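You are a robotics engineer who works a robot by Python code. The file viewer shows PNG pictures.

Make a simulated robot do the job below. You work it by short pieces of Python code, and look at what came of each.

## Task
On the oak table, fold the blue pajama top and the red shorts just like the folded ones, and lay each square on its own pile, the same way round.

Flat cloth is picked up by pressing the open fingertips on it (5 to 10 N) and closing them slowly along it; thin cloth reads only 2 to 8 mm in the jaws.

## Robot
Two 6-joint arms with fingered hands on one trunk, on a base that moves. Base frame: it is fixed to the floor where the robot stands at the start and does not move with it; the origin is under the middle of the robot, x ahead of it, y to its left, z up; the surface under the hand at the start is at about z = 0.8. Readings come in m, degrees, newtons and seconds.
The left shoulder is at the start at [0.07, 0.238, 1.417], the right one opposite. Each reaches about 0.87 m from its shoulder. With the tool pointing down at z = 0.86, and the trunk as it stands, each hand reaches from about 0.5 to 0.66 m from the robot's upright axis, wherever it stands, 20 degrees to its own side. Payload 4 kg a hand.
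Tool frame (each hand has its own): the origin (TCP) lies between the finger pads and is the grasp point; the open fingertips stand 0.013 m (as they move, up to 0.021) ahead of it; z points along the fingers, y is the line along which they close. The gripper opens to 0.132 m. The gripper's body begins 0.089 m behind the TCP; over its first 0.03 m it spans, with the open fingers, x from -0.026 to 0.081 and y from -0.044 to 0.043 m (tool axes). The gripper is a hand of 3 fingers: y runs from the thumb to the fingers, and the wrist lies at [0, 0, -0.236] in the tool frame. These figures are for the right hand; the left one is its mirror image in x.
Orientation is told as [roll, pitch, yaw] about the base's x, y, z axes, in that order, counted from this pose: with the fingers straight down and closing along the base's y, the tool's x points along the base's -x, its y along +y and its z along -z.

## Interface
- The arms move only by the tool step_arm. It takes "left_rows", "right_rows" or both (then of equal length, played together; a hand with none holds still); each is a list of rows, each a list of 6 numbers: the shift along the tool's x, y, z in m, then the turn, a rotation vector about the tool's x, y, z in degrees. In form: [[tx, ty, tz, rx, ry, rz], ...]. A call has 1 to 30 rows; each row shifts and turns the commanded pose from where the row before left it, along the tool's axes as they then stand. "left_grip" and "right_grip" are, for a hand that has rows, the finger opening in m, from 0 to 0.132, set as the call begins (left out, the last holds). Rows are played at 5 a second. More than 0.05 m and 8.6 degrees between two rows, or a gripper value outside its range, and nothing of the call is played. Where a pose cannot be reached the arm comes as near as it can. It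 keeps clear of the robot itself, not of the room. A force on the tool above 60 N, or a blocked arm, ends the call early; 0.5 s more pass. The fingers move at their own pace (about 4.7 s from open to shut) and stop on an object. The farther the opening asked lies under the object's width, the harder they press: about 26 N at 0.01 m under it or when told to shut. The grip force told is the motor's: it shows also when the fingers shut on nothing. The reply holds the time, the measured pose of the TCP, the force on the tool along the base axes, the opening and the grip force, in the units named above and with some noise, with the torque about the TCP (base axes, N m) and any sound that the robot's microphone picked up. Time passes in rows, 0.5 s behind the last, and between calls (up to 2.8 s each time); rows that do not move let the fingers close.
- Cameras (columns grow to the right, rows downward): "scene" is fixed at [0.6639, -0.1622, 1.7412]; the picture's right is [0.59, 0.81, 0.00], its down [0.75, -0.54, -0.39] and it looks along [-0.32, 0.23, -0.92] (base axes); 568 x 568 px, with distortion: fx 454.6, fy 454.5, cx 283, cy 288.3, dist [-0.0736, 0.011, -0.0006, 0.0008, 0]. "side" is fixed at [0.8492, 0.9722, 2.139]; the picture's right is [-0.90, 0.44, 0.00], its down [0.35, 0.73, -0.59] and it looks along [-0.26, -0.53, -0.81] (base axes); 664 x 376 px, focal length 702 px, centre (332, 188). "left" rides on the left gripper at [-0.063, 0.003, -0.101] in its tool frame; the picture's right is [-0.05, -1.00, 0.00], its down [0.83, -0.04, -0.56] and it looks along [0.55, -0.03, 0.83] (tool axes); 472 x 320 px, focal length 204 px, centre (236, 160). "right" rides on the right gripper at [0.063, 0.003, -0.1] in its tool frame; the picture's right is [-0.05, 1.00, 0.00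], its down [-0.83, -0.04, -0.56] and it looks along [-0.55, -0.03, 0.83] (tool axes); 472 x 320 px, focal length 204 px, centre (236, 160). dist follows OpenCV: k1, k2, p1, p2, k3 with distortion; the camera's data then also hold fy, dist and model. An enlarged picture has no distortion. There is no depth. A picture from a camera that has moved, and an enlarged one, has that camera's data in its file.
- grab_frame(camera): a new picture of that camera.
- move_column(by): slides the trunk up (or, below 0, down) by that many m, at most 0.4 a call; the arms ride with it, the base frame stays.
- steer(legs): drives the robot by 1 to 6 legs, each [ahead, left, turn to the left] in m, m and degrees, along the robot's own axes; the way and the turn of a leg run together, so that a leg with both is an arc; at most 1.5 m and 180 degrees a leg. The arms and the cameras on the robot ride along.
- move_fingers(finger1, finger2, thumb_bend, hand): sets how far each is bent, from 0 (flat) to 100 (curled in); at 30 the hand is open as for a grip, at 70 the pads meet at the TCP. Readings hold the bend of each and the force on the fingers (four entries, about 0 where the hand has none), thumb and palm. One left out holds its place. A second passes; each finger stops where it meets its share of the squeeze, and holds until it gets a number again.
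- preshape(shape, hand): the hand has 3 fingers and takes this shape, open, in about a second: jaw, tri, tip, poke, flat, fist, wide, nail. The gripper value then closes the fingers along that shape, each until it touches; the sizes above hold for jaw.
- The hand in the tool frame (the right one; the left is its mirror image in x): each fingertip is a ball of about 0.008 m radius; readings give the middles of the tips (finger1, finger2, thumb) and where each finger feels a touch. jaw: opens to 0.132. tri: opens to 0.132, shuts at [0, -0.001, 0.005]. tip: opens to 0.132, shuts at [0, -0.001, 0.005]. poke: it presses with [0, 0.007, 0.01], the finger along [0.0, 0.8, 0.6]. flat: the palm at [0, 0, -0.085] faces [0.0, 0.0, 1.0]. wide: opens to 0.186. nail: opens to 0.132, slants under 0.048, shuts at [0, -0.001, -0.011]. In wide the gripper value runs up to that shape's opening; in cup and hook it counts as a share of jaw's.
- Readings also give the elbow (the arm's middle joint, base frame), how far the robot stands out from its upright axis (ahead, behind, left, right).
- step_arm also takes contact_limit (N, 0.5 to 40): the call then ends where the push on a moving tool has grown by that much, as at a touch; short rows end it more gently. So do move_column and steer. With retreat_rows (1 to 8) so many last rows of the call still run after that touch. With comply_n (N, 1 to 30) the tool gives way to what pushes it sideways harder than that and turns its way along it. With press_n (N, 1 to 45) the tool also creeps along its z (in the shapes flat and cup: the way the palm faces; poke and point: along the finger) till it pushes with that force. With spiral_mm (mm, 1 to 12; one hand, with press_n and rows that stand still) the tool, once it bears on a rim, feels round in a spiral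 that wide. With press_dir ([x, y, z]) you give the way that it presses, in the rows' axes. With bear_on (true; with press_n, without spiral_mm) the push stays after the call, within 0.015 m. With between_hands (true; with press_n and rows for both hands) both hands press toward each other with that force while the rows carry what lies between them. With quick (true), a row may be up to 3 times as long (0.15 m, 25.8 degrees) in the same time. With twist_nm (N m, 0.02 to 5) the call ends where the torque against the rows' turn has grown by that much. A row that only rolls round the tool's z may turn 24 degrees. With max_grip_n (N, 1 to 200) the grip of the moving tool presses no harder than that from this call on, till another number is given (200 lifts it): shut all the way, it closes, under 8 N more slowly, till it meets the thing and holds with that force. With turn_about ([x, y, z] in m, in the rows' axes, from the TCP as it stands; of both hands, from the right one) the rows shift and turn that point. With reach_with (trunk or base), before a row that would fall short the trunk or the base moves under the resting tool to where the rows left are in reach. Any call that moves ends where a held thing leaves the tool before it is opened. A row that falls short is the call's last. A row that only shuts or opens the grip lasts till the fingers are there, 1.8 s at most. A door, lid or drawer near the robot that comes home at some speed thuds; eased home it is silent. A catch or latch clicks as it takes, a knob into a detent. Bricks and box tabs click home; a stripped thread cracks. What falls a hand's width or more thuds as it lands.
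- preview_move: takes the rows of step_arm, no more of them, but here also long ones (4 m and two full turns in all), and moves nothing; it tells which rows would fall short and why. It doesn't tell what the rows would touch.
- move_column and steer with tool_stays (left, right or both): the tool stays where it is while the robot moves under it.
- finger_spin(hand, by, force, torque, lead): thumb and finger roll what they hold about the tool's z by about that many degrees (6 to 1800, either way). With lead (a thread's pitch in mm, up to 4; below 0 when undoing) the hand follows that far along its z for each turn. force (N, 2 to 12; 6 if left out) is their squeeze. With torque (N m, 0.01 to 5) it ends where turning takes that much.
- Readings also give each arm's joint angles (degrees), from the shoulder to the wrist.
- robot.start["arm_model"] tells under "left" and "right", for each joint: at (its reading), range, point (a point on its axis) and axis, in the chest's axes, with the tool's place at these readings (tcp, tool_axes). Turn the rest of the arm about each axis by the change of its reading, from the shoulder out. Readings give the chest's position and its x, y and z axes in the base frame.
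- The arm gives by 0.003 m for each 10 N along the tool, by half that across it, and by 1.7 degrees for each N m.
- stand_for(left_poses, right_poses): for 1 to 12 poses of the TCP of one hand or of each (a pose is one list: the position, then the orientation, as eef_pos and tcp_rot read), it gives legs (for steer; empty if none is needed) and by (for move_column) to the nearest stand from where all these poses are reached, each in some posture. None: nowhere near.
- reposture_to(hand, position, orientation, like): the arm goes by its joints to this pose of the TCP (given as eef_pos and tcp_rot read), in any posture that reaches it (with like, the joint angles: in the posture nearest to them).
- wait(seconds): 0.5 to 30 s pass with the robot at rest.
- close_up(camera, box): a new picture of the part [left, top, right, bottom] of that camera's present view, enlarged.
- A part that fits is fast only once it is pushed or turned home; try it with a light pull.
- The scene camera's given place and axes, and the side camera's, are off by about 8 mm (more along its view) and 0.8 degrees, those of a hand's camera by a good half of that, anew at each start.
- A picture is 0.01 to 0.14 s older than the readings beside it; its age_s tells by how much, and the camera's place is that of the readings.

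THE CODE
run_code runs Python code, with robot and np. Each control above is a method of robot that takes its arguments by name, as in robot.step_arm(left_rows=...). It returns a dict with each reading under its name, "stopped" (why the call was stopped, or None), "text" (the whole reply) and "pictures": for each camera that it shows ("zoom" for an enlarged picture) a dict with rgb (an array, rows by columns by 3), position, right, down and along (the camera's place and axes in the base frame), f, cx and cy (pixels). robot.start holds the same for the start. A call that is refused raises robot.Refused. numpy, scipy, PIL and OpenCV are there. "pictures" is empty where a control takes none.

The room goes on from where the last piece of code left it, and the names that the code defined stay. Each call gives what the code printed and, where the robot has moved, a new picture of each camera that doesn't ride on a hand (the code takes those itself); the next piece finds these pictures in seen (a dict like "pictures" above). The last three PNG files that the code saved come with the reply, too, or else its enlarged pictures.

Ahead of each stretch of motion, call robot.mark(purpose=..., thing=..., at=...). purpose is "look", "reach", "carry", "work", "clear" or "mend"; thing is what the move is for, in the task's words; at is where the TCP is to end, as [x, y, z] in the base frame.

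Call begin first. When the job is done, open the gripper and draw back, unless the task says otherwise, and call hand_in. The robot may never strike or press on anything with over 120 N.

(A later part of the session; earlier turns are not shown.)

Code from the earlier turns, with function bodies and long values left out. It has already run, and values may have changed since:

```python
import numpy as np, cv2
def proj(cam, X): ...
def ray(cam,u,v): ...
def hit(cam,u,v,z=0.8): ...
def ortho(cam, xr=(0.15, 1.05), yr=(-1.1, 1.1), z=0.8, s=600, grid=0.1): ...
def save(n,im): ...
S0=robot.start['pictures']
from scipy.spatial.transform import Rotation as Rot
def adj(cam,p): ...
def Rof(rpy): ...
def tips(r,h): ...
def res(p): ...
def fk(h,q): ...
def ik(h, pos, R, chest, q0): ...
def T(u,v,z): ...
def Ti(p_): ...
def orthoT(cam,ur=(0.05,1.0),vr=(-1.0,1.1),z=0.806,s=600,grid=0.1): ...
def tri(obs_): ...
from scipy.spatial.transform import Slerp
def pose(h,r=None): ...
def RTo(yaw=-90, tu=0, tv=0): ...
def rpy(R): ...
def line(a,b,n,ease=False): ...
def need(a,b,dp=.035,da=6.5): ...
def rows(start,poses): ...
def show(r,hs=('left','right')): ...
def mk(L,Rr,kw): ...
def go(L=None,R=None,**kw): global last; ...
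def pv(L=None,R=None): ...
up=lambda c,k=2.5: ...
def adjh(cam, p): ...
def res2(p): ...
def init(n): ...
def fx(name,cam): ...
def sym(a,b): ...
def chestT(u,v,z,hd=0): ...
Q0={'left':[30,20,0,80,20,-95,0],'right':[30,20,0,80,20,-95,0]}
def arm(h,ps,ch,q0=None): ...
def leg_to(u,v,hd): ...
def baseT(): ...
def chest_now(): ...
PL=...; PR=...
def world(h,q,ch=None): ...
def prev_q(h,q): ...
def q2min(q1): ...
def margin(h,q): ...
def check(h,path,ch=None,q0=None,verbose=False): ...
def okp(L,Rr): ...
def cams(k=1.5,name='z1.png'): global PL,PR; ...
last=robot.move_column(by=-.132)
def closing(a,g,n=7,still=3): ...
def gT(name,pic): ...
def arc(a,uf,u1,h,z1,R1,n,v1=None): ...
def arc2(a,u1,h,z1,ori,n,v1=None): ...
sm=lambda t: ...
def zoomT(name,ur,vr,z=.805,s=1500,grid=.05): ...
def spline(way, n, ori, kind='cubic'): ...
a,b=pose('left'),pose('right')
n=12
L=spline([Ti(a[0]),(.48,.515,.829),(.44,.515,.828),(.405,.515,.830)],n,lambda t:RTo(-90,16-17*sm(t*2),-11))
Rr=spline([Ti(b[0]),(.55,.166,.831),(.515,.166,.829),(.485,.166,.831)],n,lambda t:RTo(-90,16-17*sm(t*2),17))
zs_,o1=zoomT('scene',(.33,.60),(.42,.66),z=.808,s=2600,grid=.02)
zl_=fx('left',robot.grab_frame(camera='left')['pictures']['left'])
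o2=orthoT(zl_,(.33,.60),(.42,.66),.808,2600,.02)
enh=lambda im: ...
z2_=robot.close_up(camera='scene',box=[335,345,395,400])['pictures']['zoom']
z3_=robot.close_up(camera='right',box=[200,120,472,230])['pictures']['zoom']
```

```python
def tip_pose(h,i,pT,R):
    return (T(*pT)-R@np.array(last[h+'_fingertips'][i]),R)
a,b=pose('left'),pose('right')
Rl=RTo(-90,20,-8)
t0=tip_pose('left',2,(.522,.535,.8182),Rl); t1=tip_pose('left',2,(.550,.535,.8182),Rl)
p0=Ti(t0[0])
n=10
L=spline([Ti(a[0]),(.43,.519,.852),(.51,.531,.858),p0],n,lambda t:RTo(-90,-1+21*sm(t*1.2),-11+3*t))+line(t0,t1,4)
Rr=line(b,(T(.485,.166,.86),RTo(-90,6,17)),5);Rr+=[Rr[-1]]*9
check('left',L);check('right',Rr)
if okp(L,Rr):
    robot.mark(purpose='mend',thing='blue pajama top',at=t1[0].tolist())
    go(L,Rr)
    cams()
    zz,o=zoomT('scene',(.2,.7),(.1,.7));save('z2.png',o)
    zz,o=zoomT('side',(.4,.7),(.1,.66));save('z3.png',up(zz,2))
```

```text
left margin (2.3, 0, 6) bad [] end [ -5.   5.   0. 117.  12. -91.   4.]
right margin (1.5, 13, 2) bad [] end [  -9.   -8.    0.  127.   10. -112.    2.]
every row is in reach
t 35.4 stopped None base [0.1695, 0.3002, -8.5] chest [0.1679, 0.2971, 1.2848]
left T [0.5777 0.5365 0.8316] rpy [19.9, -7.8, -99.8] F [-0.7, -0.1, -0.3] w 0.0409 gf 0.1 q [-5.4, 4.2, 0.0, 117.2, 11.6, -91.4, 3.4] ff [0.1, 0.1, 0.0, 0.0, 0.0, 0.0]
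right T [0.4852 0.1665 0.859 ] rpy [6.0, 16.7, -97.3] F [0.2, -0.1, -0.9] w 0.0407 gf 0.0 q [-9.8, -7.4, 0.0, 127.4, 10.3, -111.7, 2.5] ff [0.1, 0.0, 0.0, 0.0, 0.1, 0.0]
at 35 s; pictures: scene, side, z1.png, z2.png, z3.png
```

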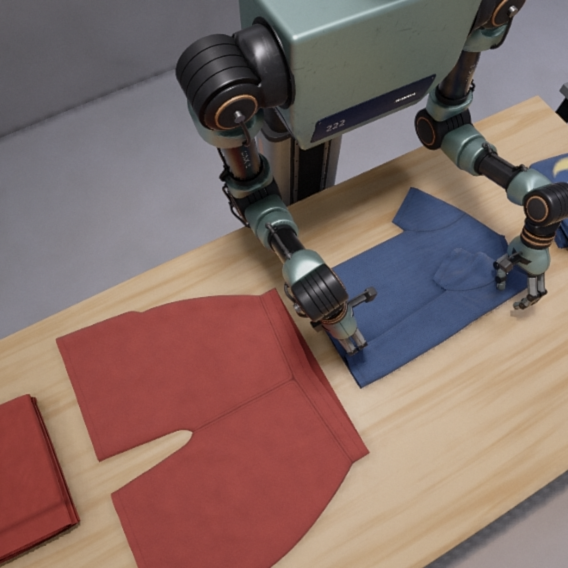

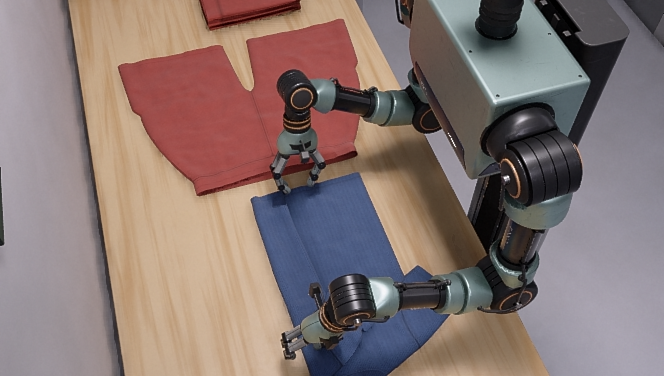

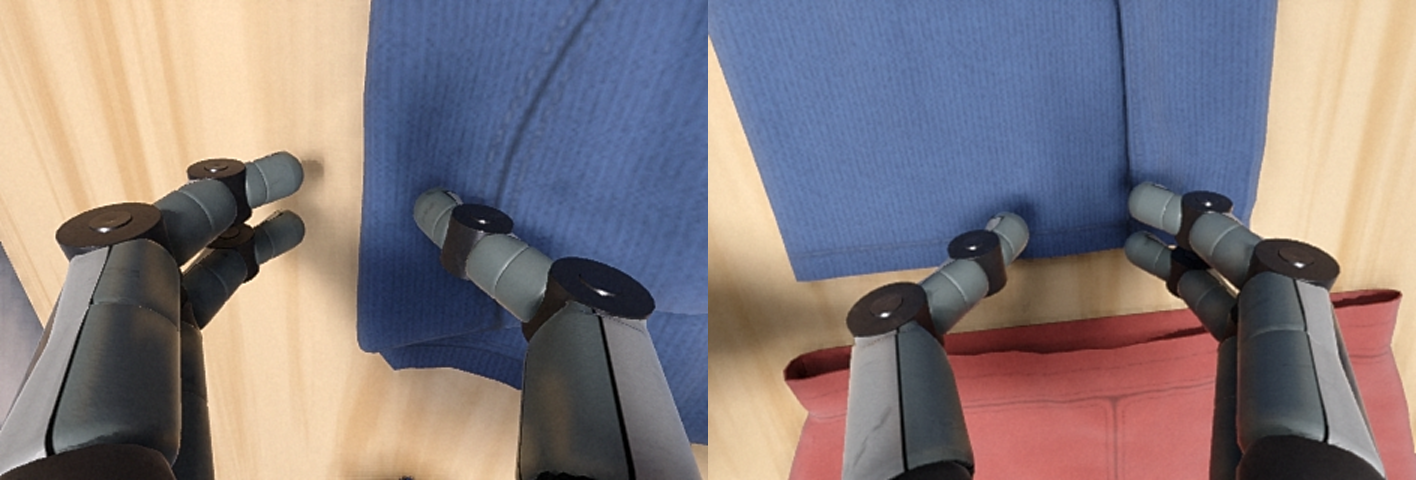

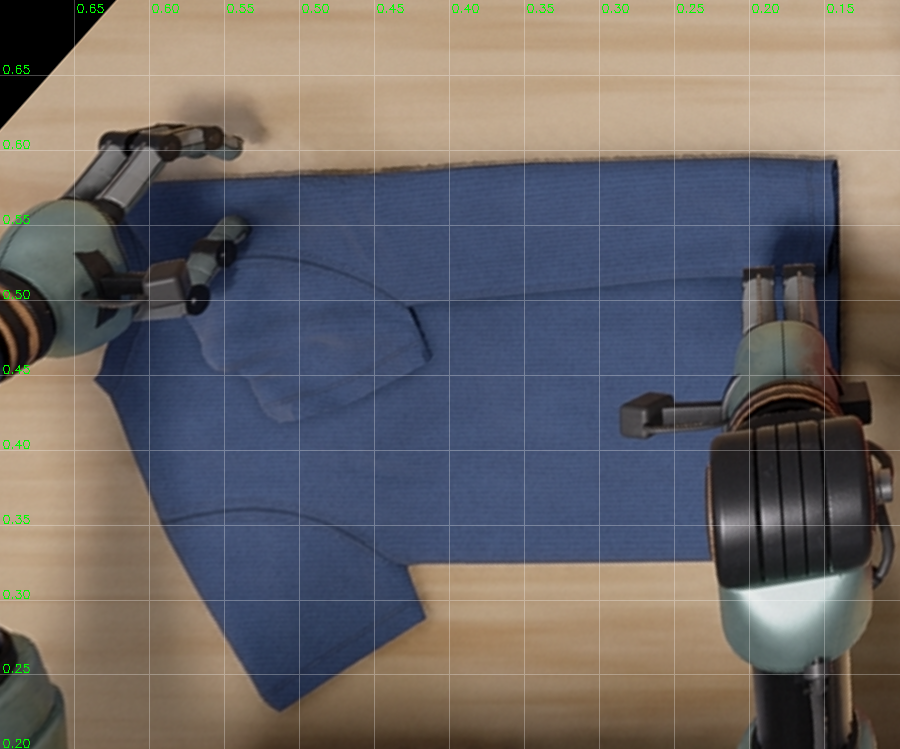

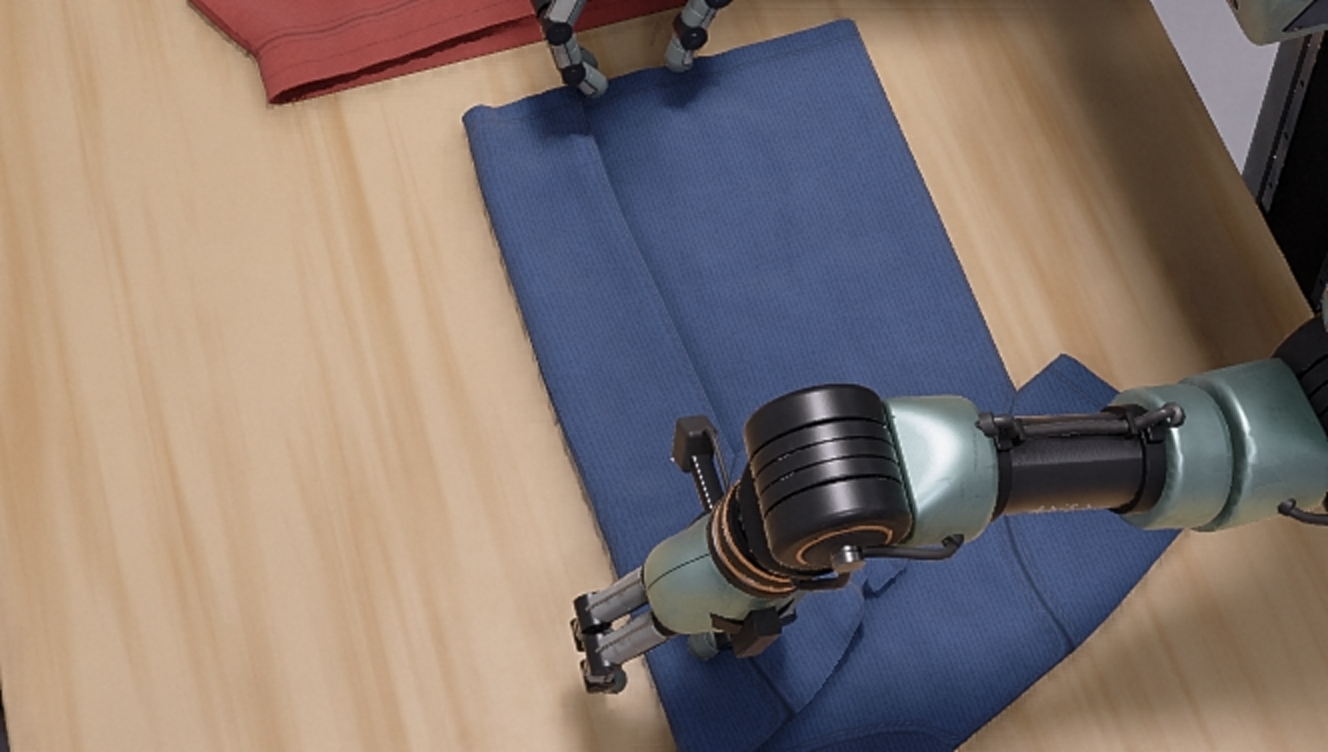

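```python
a=pose('left');print(Ti(tips(last,'left')[2]))
t0=tip_pose('left',2,(.551,.535,.8160),Rl); t1=tip_pose('left',2,(.578,.535,.8158),Rl)
L=line(a,t0,1)+line(t0,t1,5)
go(L,None)
print(Ti(tips(last,'left')[2]))
cams()
zz,o=zoomT('scene',(.2,.7),(.1,.7));save('z2.png',o)
```

```text
[0.55006274 0.53526234 0.81740737]
t 37.1 stopped None base [0.1695, 0.3002, -8.5] chest [0.1681, 0.297, 1.2848]
left T [0.605  0.5357 0.8304] rpy [19.8, -7.8, -99.3] F [-0.7, 0.4, -0.3] w 0.0409 gf 0.1 q [-0.7, 3.3, 0.0, 112.1, 10.8, -91.2, 3.2] ff [0.0, 0.0, 0.1, 0.0, 0.1, 0.0]
right T [0.4853 0.1664 0.859 ] rpy [6.0, 16.7, -97.3] F [0.1, 0.0, -0.7] w 0.0407 gf 0.0 q [-9.9, -7.4, 0.0, 127.4, 10.3, -111.7, 2.5] ff [0.0, 0.0, 0.0, 0.0, 0.1, 0.0]
[0.57734447 0.5341894  0.81625505]
at 37 s; pictures: scene, side, z1.png, z2.png
```

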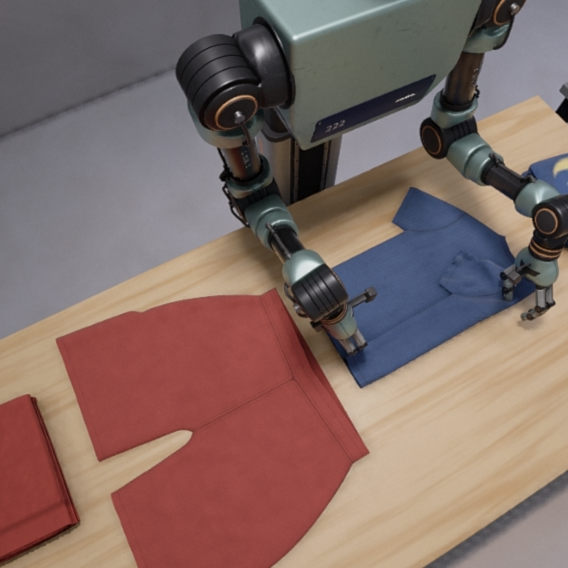

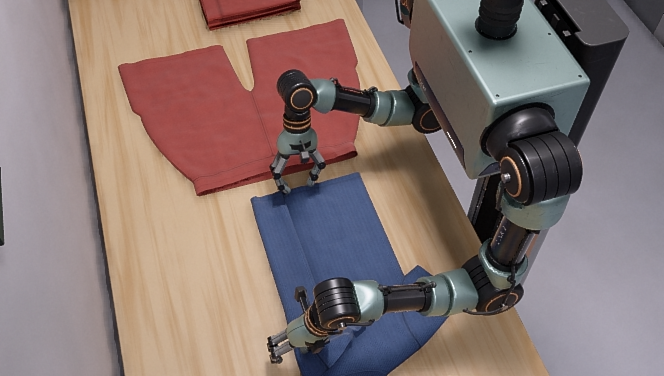

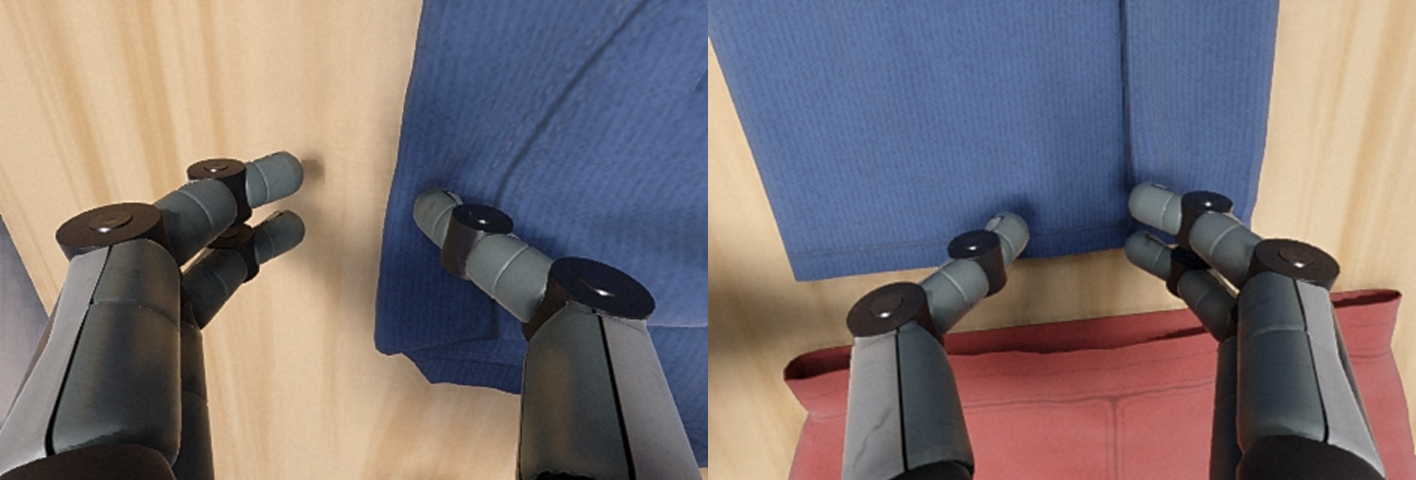

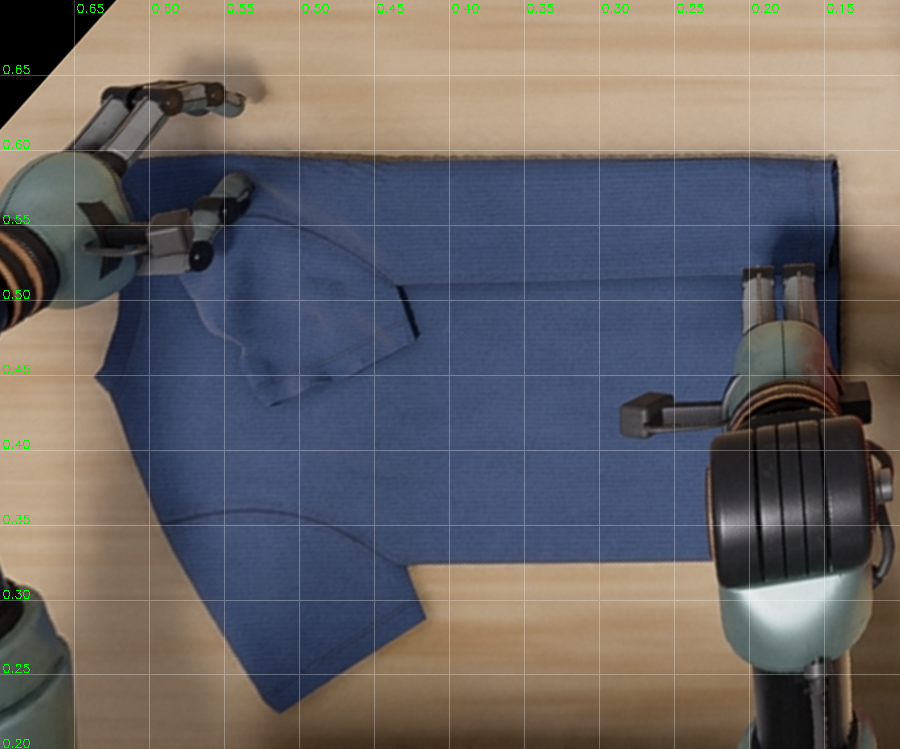

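```python
def score(posesLR,ch,q0=None):
    w=999;info=[]
    for h,ps in posesLR:
        q,ep,er=ik(h,ps[0],ps[1],ch,(q0 or Q0)[h]); m=margin(h,q); mm=m.min()-ep*1000-er
        info.append((h[0],round(float(mm),1),int(m.argmin()+1))); w=min(w,mm)
    return w,info
PS=[('left',(T(.255,.513,.816),RTo(-90,0,-6))),('right',(T(.354,.165,.816),RTo(-90,0,6))),
    ('left',(T(.39,.513,.905),RTo(-90,-12,-12))),('right',(T(.40,.165,.845),RTo(-90,-12,12))),
    ('left',(T(.498,.513,.835),RTo(-90,-30,-12))),('right',(T(.423,.165,.83),RTo(-90,-30,12))),
    ('left',(T(.58,.513,.84),RTo(-90,0,-12))),('right',(T(.50,.165,.835),RTo(-90,0,12)))]
out=[]
for ub in(-.08,-.04,0,.04):
    for vb in(.321,.335):
        for zc_ in(1.285,1.33,1.38):
            w,info=score(PS,chestT(ub,vb,zc_)); out.append((round(w,1),ub,vb,zc_,info))
for o in sorted(out,key=lambda o:-o[0])[:8]: print(o)
sc=fx('scene',S0['scene']); print('wall behind',[Ti(hit(sc,u/2,v/2,0)).round(2) for u,v in[(470,88),(630,35),(95,240)]])
sd=fx('side',S0['side']); print([Ti(hit(sd,u/2,v/2,0)).round(2) for u,v in[(1250,0),(1327,92),(735,60)]])
```

```text
(np.float64(-10.8), 0, 0.321, 1.38, [('l', 3.3, 2), ('r', -3.1, 2), ('l', -10.8, 6), ('r', 3.4, 2), ('l', -6.8, 4), ('r', 4.0, 6), ('l', 13.4, 2), ('r', 4.6, 2)])
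(np.float64(-11.6), 0, 0.335, 1.38, [('l', -0.7, 2), ('r', -0.3, 2), ('l', -11.6, 6), ('r', 5.7, 2), ('l', -6.9, 4), ('r', 3.6, 6), ('l', 11.9, 2), ('r', 6.5, 2)])
(np.float64(-11.6), 0.04, 0.321, 1.38, [('l', 2.6, 2), ('r', -4.8, 2), ('l', -11.6, 6), ('r', 2.6, 2), ('l', 8.0, 6), ('r', -0.7, 6), ('l', 11.3, 2), ('r', 3.8, 2)])
(np.float64(-12.8), 0.04, 0.335, 1.38, [('l', -1.8, 2), ('r', -1.5, 2), ('l', -12.8, 6), ('r', 5.2, 2), ('l', 8.2, 6), ('r', -2.0, 6), ('l', 9.6, 2), ('r', 5.9, 2)])
(np.float64(-26.0), -0.04, 0.321, 1.38, [('l', 3.9, 2), ('r', -1.6, 2), ('l', -6.9, 6), ('r', 4.2, 2), ('l', -26.0, 4), ('r', 10.5, 2), ('l', 12.5, 4), ('r', 6.8, 2)])
(np.float64(-26.0), -0.04, 0.335, 1.38, [('l', 0.4, 2), ('r', 0.9, 2), ('l', -7.1, 6), ('r', 6.1, 2), ('l', -26.0, 4), ('r', 11.0, 6), ('l', 12.5, 4), ('r', 8.5, 2)])
(np.float64(-27.3), 0, 0.321, 1.33, [('l', 1.6, 2), ('r', -5.7, 2), ('l', -27.3, 6), ('r', -5.6, 6), ('l', 5.2, 6), ('r', -26.4, 6), ('l', 13.1, 2), ('r', 4.1, 2)])
(np.float64(-28.0), -0.04, 0.321, 1.33, [('l', 2.6, 2), ('r', -3.6, 2), ('l', -28.0, 6), ('r', 0.4, 6), ('l', -12.5, 4), ('r', -2.2, 6), ('l', 15.8, 2), ('r', 6.3, 2)])
wall behind [array([-1.42,  0.71,  0.  ]), array([-1.41,  1.21,  0.  ]), array([-1.4 , -0.38,  0.  ])]
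[array([-1.42, -1.02,  0.  ]), array([-1.41, -0.7 ,  0.  ]), array([-0.19, -1.18,  0.  ])]
at 37 s; pictures: none, as the robot has not moved
```

```python
PS=[('left',(T(.255,.513,.816),RTo(-90,0,-7))),('right',(T(.354,.165,.816),RTo(-90,0,8))),
    ('left',(T(.39,.513,.905),RTo(-90,-3,-14))),('right',(T(.40,.165,.845),RTo(-90,-12,14))),
    ('left',(T(.498,.513,.835),RTo(-90,-24,-12))),('right',(T(.423,.165,.83),RTo(-90,-24,12))),
    ('left',(T(.58,.513,.84),RTo(-90,0,-12))),('right',(T(.50,.165,.835),RTo(-90,0,12)))]
out=[]
for ub in(-.02,0.01,.04,.07):
    for vb in(.321,.335):
        for zc_ in(1.36,1.39,1.42,1.45):
            w,info=score(PS,chestT(ub,vb,zc_)); out.append((round(w,1),ub,vb,zc_,info))
for o in sorted(out,key=lambda o:-o[0])[:8]: print(o)
```

```text
(np.float64(2.3), 0.04, 0.335, 1.45, [('l', 2.3, 2), ('r', 2.6, 2), ('l', 8.7, 2), ('r', 7.2, 2), ('l', 12.9, 2), ('r', 6.7, 2), ('l', 10.6, 2), ('r', 6.5, 2)])
(np.float64(2.0), 0.07, 0.335, 1.45, [('l', 2.0, 2), ('r', 2.1, 2), ('l', 8.6, 2), ('r', 7.0, 2), ('l', 10.1, 2), ('r', 6.4, 2), ('l', 9.0, 2), ('r', 6.3, 2)])
(np.float64(1.6), 0.01, 0.335, 1.42, [('l', 1.8, 2), ('r', 2.3, 2), ('l', 8.7, 2), ('r', 7.2, 2), ('l', 1.6, 4), ('r', 7.6, 2), ('l', 12.0, 2), ('r', 6.5, 2)])
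(np.float64(1.3), 0.04, 0.335, 1.42, [('l', 1.3, 2), ('r', 1.8, 2), ('l', 8.6, 2), ('r', 7.0, 2), ('l', 11.2, 2), ('r', 6.4, 2), ('l', 10.0, 2), ('r', 6.3, 2)])
(np.float64(0.8), 0.07, 0.335, 1.42, [('l', 0.8, 2), ('r', 1.2, 2), ('l', 8.6, 2), ('r', 6.8, 2), ('l', 9.4, 2), ('r', 6.2, 2), ('l', 8.6, 2), ('r', 6.0, 2)])
(np.float64(0.6), 0.01, 0.335, 1.39, [('l', 0.6, 2), ('r', 1.5, 2), ('l', 5.3, 6), ('r', 7.0, 2), ('l', 12.9, 2), ('r', 5.9, 6), ('l', 11.3, 2), ('r', 6.3, 2)])
(np.float64(0.1), -0.02, 0.335, 1.36, [('l', 0.1, 2), ('r', 1.4, 2), ('l', 0.6, 6), ('r', 4.6, 6), ('l', 15.2, 2), ('r', 3.1, 6), ('l', 13.2, 2), ('r', 7.3, 2)])
(np.float64(0.1), 0.04, 0.321, 1.45, [('l', 5.4, 2), ('r', 0.1, 2), ('l', 11.7, 2), ('r', 5.1, 2), ('l', 13.9, 4), ('r', 5.1, 2), ('l', 12.0, 2), ('r', 4.7, 2)])
at 37 s; pictures: none, as the robot has not moved
```

```python
robot.mark(purpose='reach',thing='blue pajama top',at=T(.255,.513,.83).tolist())
last=robot.move_column(by=.155)
last=robot.steer(legs=[leg_to(.03,.335,0)]);show(last);print(baseT())
zz,o=zoomT('scene',(.2,.7),(.1,.7),z=.804);save('z2.png',o)
```

```text
t 41.3 stopped None base [0.0741, 0.3253, -8.3] chest [0.0734, 0.3245, 1.4399]
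left T [0.5074 0.553  0.9851] rpy [20.0, -7.8, -99.1] F [-0.2, 0.5, -0.5] w 0.0409 gf 0.1 q [-0.7, 3.6, 0.0, 111.8, 11.0, -90.8, 3.2] ff [0.0, 0.1, 0.1, 0.1, 0.0, 0.0]
right T [0.3894 0.1823 1.0149] rpy [6.1, 16.7, -97.0] F [-0.2, 0.8, 0.7] w 0.0407 gf 0.2 q [-9.7, -7.5, 0.0, 127.4, 10.2, -111.7, 2.5] ff [0.1, 0.0, 0.0, 0.0, 0.0, 0.0]
(np.float64(0.0272), np.float64(0.3325), -0.15)
at 41 s; pictures: scene, side, z2.png
```

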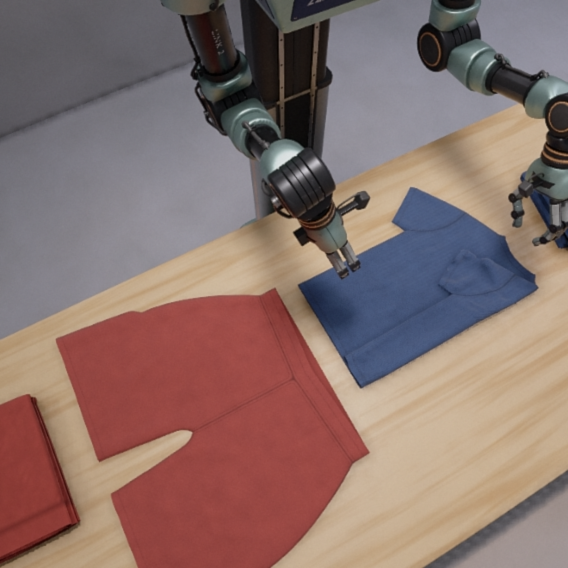

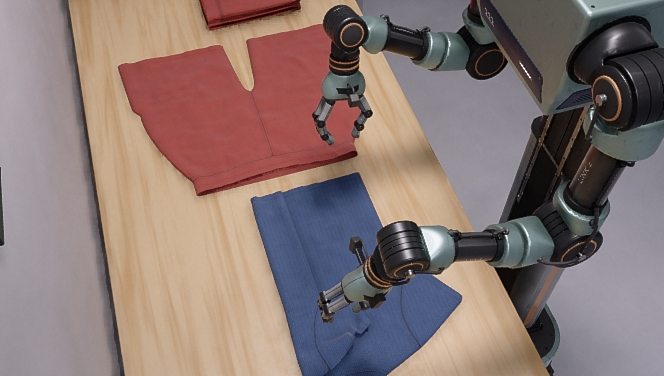

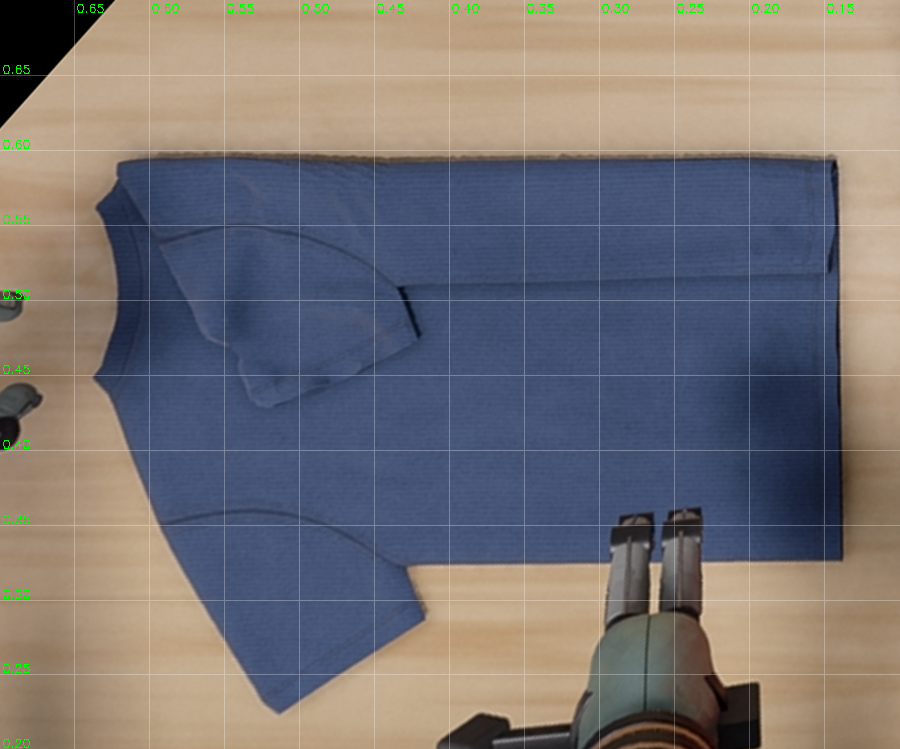

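```python
a,b=pose('left'),pose('right')
RL,RR=RTo(-90,3,-7),RTo(-90,3.5,8)
n=13
ez=lambda t:t
L=spline([Ti(a[0]),(.36,.53,.92),(.268,.514,.855),(.2575,.513,.827)],n,lambda t:Slerp([0,1],Rot.from_matrix([a[1],RL]))(sm(t)).as_matrix())
Rr=line(b,(T(.3565,.160,.827),RR),n,True)
check('left',L);check('right',Rr)
if okp(L,Rr):
    robot.mark(purpose='reach',thing='blue pajama top',at=T(.2575,.513,.816).tolist())
    go(L,Rr,left_grip=.032,right_grip=.032)
    cams()
    save('z2.png',np.hstack([orthoT(fx('left',PL),ur=(.18,.38),vr=(.44,.64),z=.804,s=3000,grid=.02),orthoT(fx('right',PR),ur=(.26,.46),vr=(.04,.24),z=.804,s=3000,grid=.02)]))
    print([Ti(t).round(4) for h in('left','right') for t in tips(last,h)])
```

```text
left margin (2.1, 10, 2) bad [] end [-33.  -6.   0. 111.   2. -75.  -4.]
right margin (0.7, 0, 2) bad [] end [-16.  -7.   0. 100.   2. -80.  -2.]
every row is in reach
t 44.3 stopped None base [0.0744, 0.3252, -8.3] chest [0.0738, 0.3242, 1.4399]
left T [0.258  0.5129 0.8266] rpy [3.2, -6.8, -98.1] F [-0.1, 0.2, 0.2] w 0.0312 gf 0.0 q [-33.9, -7.0, 0.0, 111.4, 1.2, -74.6, -4.3] ff [0.1, 0.1, 0.0, 0.0, 0.0, 0.0]
right T [0.357  0.1601 0.8269] rpy [3.5, 8.2, -97.8] F [0.1, 0.3, -0.4] w 0.0306 gf 0.1 q [-17.0, -6.3, 0.0, 100.4, 2.4, -80.2, -2.3] ff [0.1, 0.0, 0.0, 0.0, 0.1, 0.0]
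[array([0.2827, 0.5006, 0.8244]), array([0.2829, 0.5237, 0.8216]), array([0.233 , 0.5124, 0.8216]), array([0.381 , 0.1727, 0.8243]), array([0.3816, 0.1493, 0.822 ]), array([0.3321, 0.1608, 0.8214])]
at 44 s; pictures: scene, side, z1.png, z2.png
```

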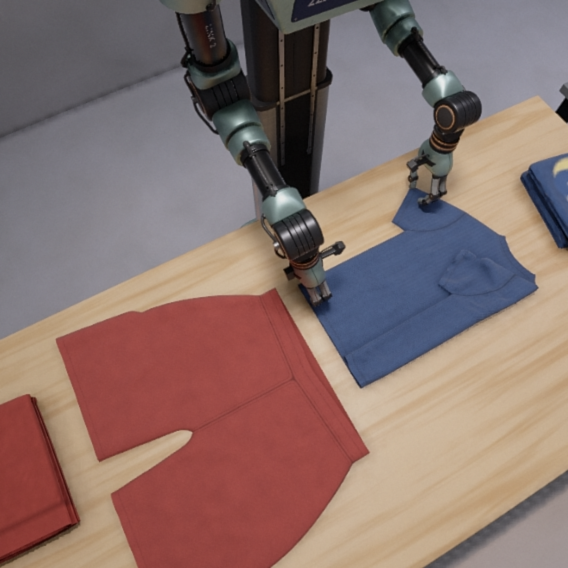

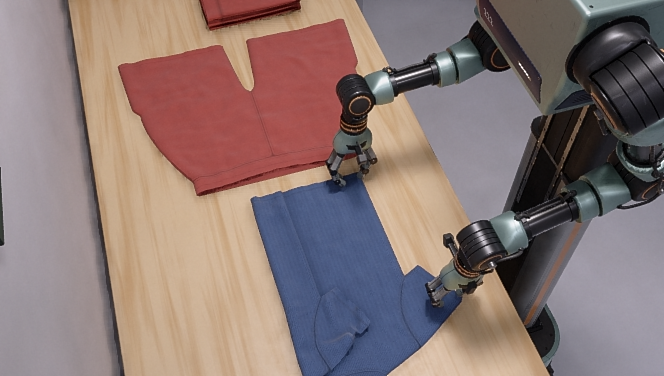

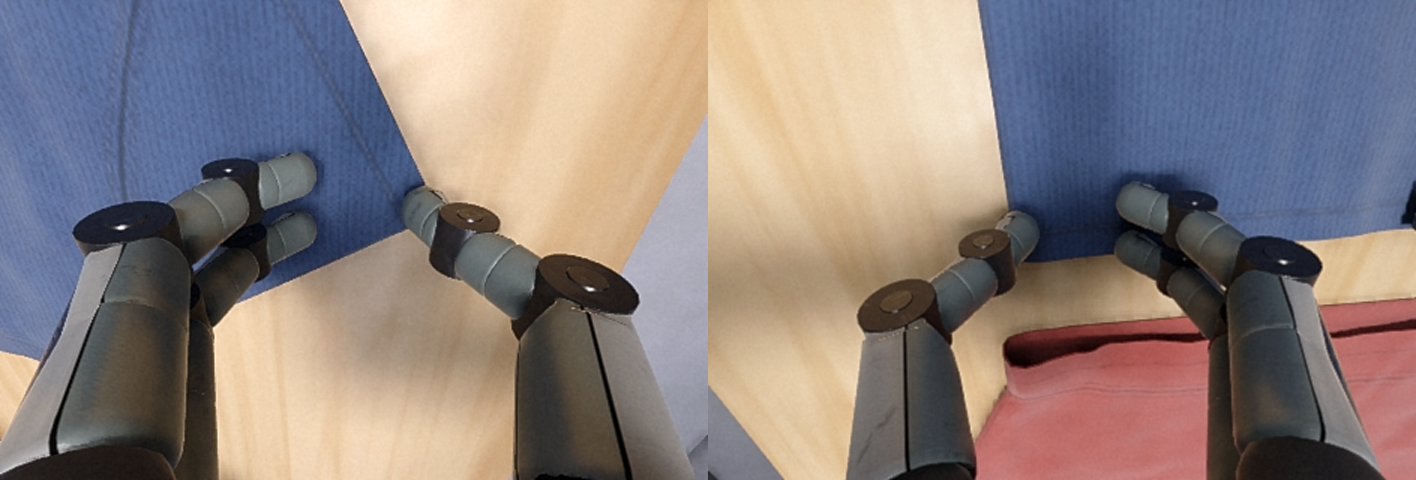

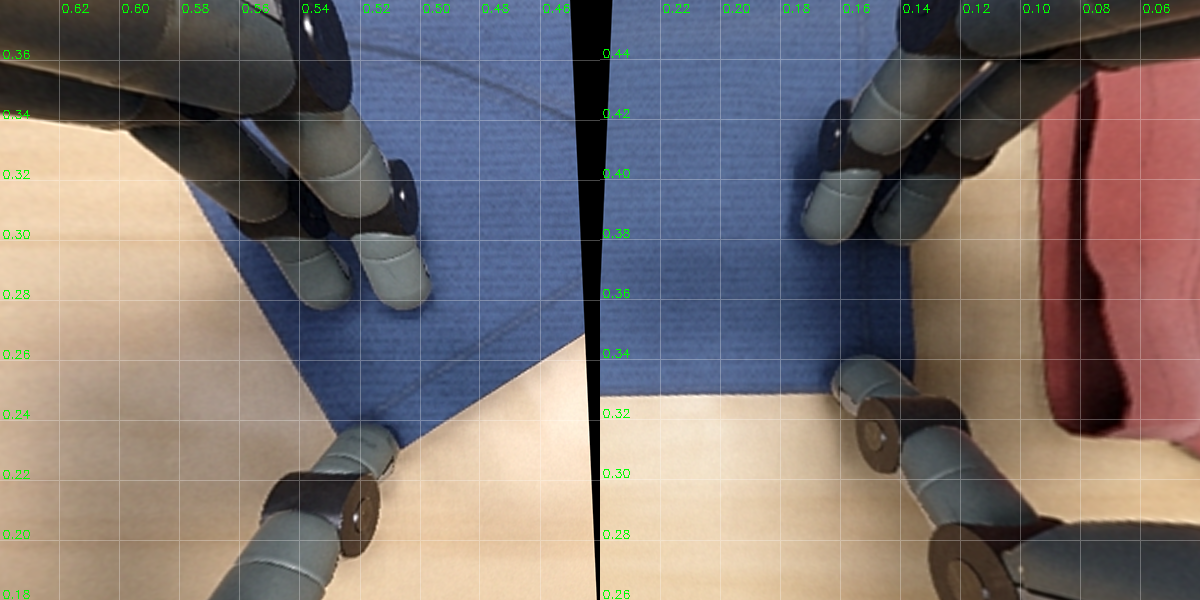

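```python
a,b=pose('left'),pose('right')
gL=(T(.258,.515,.821),RL);gR=(T(.358,.159,.821),RR)
go(line(a,gL,1)+[gL]*4,line(b,gR,1)+[gR]*4,press_n=7)
if min(last['left_force'][2],last['right_force'][2])>4:
    a,b=pose('left'),pose('right')
    gL=(a[0]+T(.017,0,0),RL); gR=(b[0]+T(.017,0,0),RR)
    robot.mark(purpose='work',thing='blue pajama top',at=gL[0].tolist())
    go(closing(a,gL,6,2),closing(b,gR,6,2),press_n=7,left_grip=0,right_grip=0)
cams()
zz,o=zoomT('scene',(.2,.7),(.1,.7),z=.804);save('z2.png',o)
print([Ti(t).round(4) for h in('left','right') for t in tips(last,h)])
```

```text
t 45.8 stopped None base [0.0744, 0.3252, -8.3] chest [0.0726, 0.3241, 1.44]
left T [0.2578 0.514  0.8155] rpy [2.9, -7.2, -98.6] F [-0.9, 0.5, 6.9] w 0.033 gf 0.1 q [-32.9, -5.9, 0.0, 108.7, 2.6, -73.4, -4.3] ff [0.0, 0.0, 0.0, 0.0, 0.4, 0.0]
right T [0.3586 0.1591 0.8164] rpy [3.3, 7.7, -97.9] F [-0.2, -0.4, 6.0] w 0.0319 gf 0.1 q [-16.0, -6.2, 0.0, 97.7, 1.9, -78.5, -2.2] ff [0.1, 0.1, 0.0, 0.0, 0.0, 0.1]
t 47.9 stopped None base [0.0745, 0.3252, -8.3] chest [0.0732, 0.3241, 1.4399]
left T [0.2767 0.5138 0.816 ] rpy [3.3, -6.7, -98.2] F [-0.6, 0.8, 7.9] w 0.0 gf 25.4 q [-30.1, -6.3, 0.0, 107.4, 1.5, -74.3, -3.6] ff [0.0, 0.0, 0.0, 0.1, 0.0, 0.1]
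right T [0.3765 0.1598 0.8172] rpy [3.7, 8.1, -97.9] F [0.6, 0.5, 4.9] w 0.0 gf 26.4 q [-13.3, -5.8, 0.0, 95.6, 2.6, -78.8, -1.9] ff [0.0, 0.0, 0.1, 0.0, 0.1, 0.0]
[array([0.2798, 0.5008, 0.8118]), array([0.2797, 0.5248, 0.8099]), array([0.2679, 0.5133, 0.8104]), array([0.3795, 0.1726, 0.813 ]), array([0.3809, 0.1492, 0.8112]), array([0.3648, 0.1601, 0.8108])]
at 50 s; pictures: scene, side, z1.png, z2.png
```

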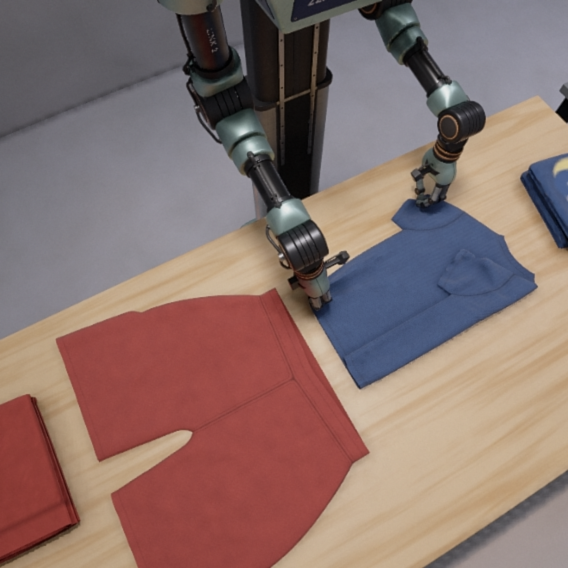

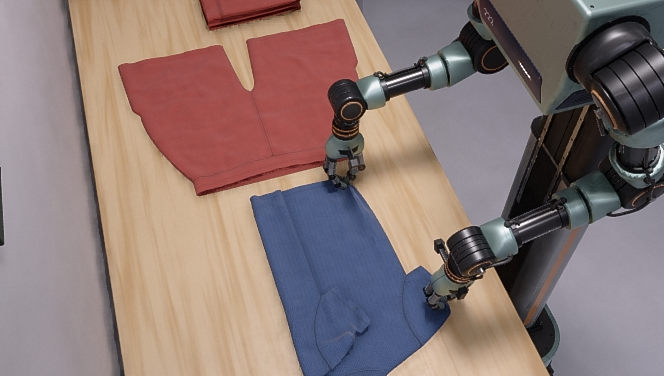

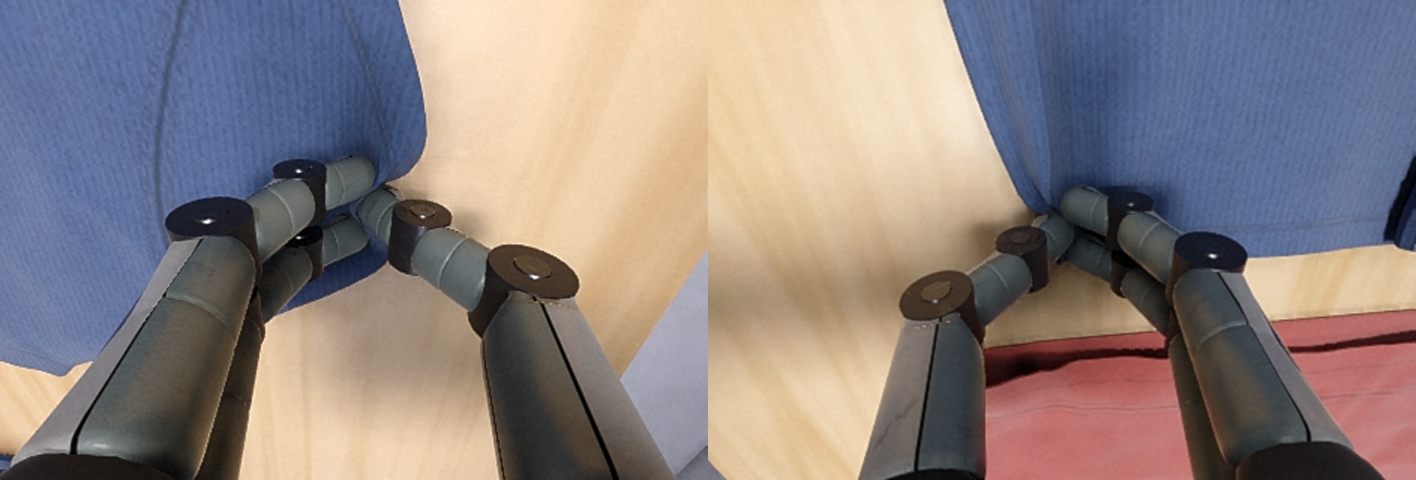

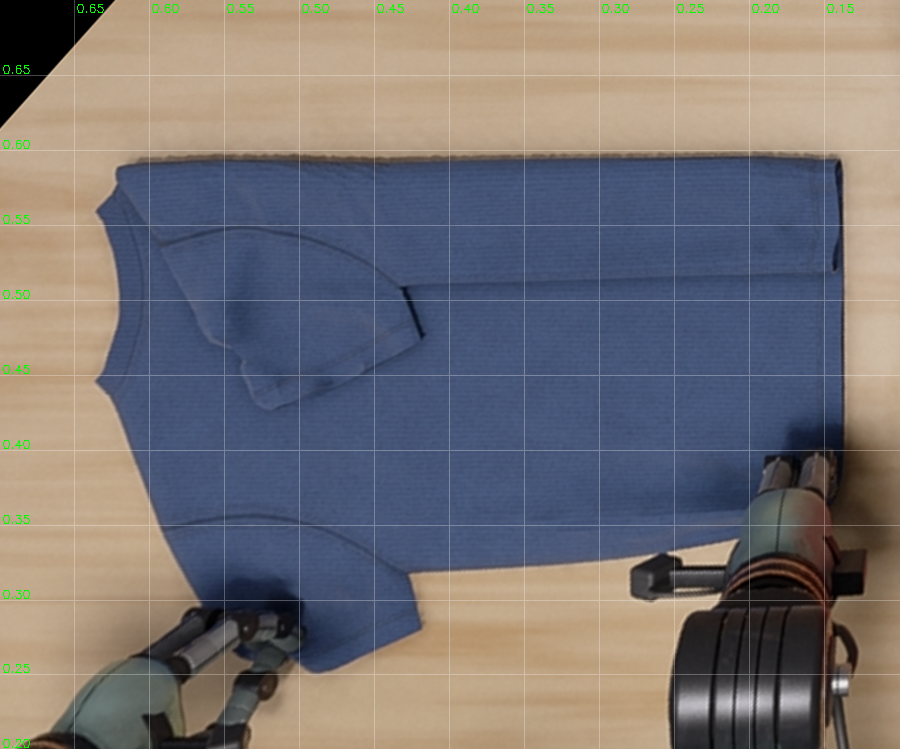

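```python
a,b=pose('left'),pose('right')
n=16
FL=arc2(a,.486,.076,.838,lambda t:RTo(-90,3-27*sm((t-.2)/.8),-7-5*min(1,t*2)),n)
FR=arc2(b,.418,.018,.826,lambda t:RTo(-90,3.5-27.5*sm(t),8+4*min(1,t*2)),n)
check('left',FL);check('right',FR)
if okp(FL,FR):
    robot.mark(purpose='work',thing='blue pajama top',at=FL[-1][0].tolist())
    go(FL,FR)
    cams()
    zz,o=zoomT('scene',(.2,.7),(.1,.7));save('z2.png',o)
    zz,o=zoomT('side',(.35,.65),(.1,.66));save('z3.png',up(zz,2))
```

```text
left margin (3.7, 0, 2) bad [] end [ 34.  -0.   0.  34.  12. -93.  -1.]
right margin (3.1, 0, 2) bad [] end [  17.   -2.    0.   59.   10. -100.    1.]
every row is in reach
t 53.9 stopped None base [0.0744, 0.3252, -8.3] chest [0.0767, 0.3238, 1.4399]
left T [0.4846 0.5135 0.8332] rpy [-24.6, -11.8, -95.6] F [-0.6, 0.2, -0.2] w 0.0 gf 26.3 q [32.8, -0.8, 0.0, 36.0, 11.4, -93.1, -1.4] ff [0.0, 0.0, 0.0, 0.0, 0.1, 0.1]
right T [0.4161 0.1593 0.8232] rpy [-24.4, 11.8, -101.0] F [-0.6, 0.7, -0.1] w 0.0 gf 25.9 q [15.1, -1.8, 0.0, 61.3, 10.7, -100.1, 0.9] ff [0.1, 0.0, 0.0, 0.1, 0.0, 0.1]
at 54 s; pictures: scene, side, z1.png, z2.png, z3.png
```

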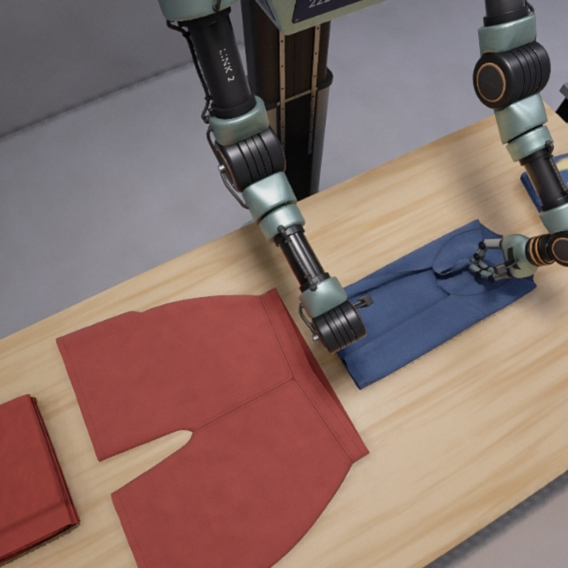

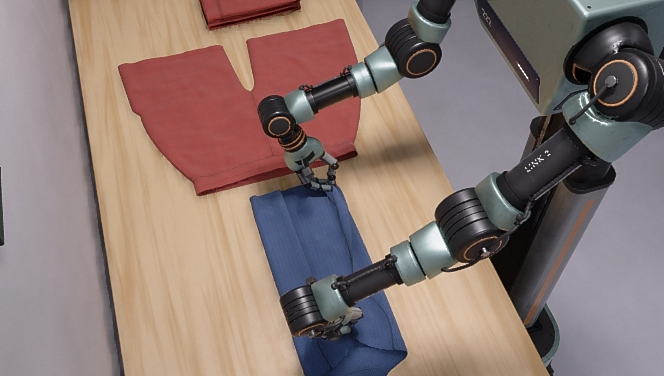

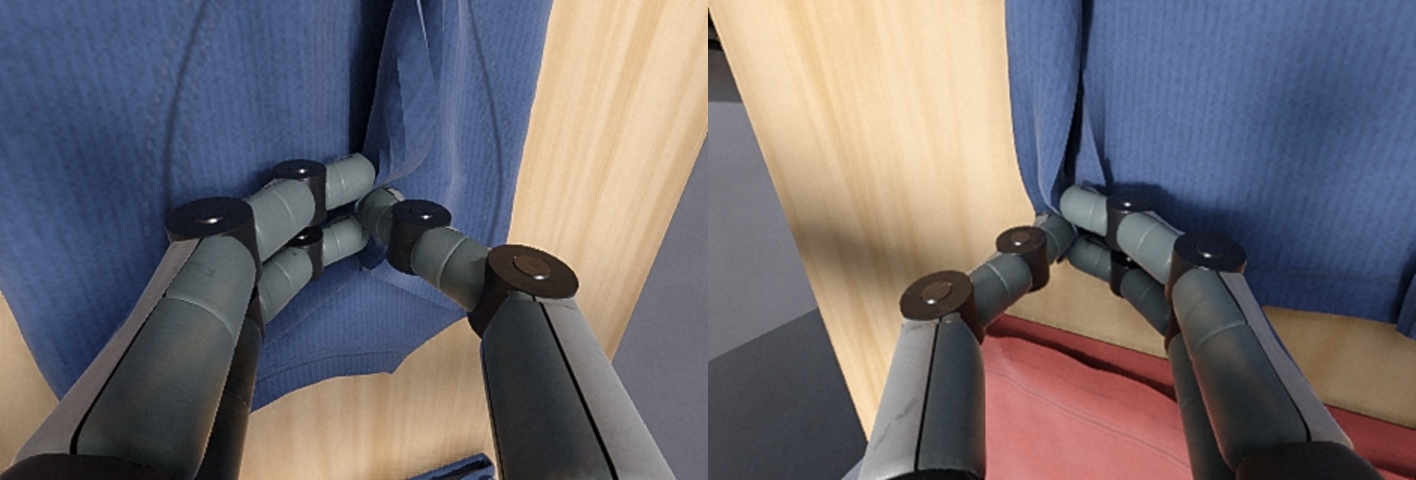

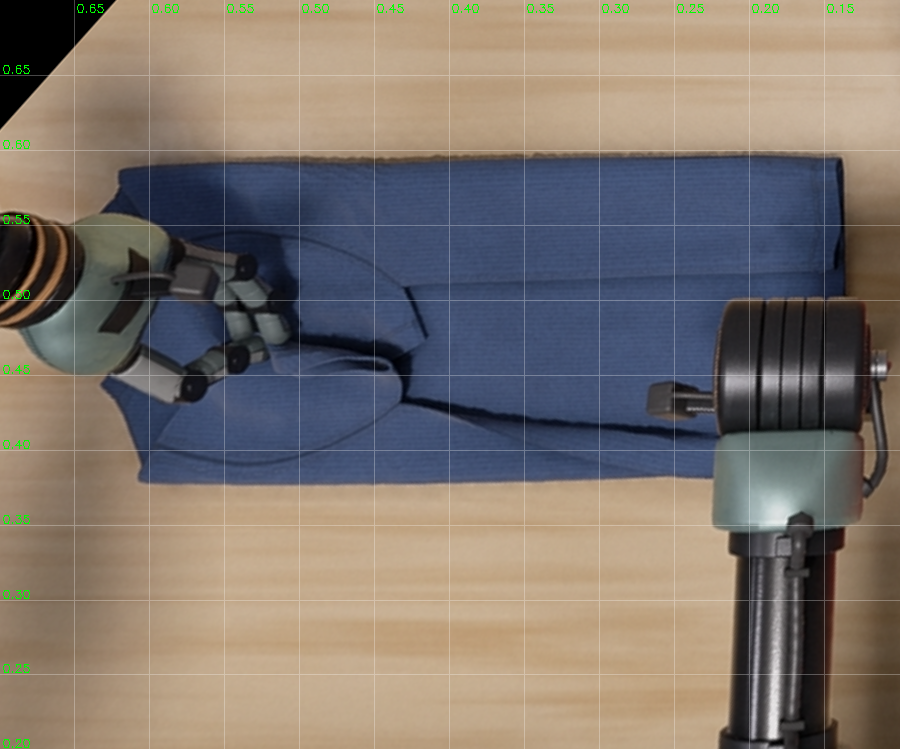

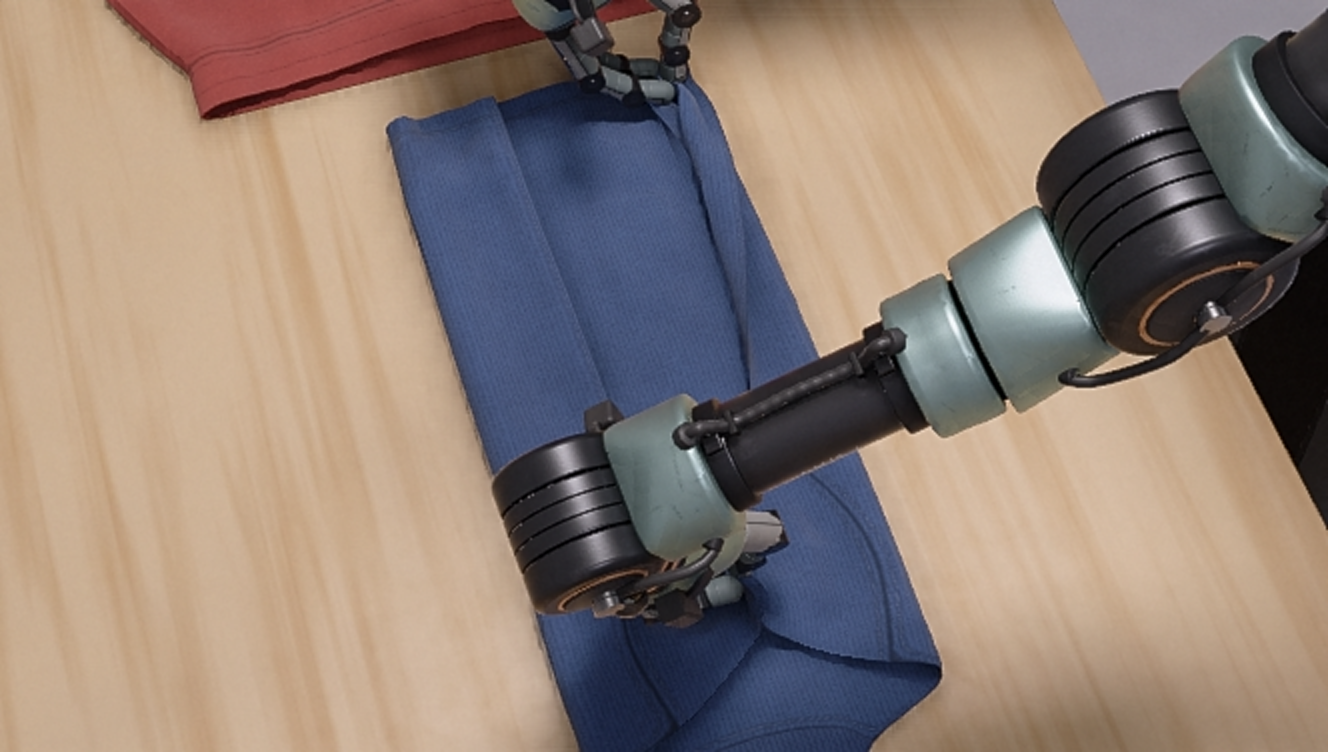

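```python
a,b=pose('left'),pose('right')
n=5
L=spline([Ti(a[0]),(.50,.5135,.843),(.518,.5135,.842)],n,lambda t:RTo(-90,-24,-12))
Rr=spline([Ti(b[0]),(.432,.160,.831),(.449,.160,.830)],n,lambda t:RTo(-90,-24,12))
check('left',L);check('right',Rr)
if okp(L,Rr):
    robot.mark(purpose='work',thing='blue pajama top',at=L[-1][0].tolist())
    go(L,Rr)
    cams()
    zz,o=zoomT('scene',(.3,.65),(.1,.7));save('z2.png',o)
    zz,o=zoomT('side',(.35,.65),(.1,.66));save('z3.png',o)
```

```text
left margin (-1.2, 4, 4) bad [(4, 0.003, 1.0)] end [ 48.  -1.   0.  11.  12. -82.  -3.]
right margin (7.1, 0, 2) bad [] end [ 23.  -2.   0.  50.  10. -98.   0.]
left hand would fall short: row 5 (row 5: the arm is stretched; short by 0.007 m and 0.0 degrees; the last pose is in reach with the trunk moved by -0.1 m; with reach_with the robot looks for a place from which the rows are in reach)
at 54 s; pictures: scene, side
```

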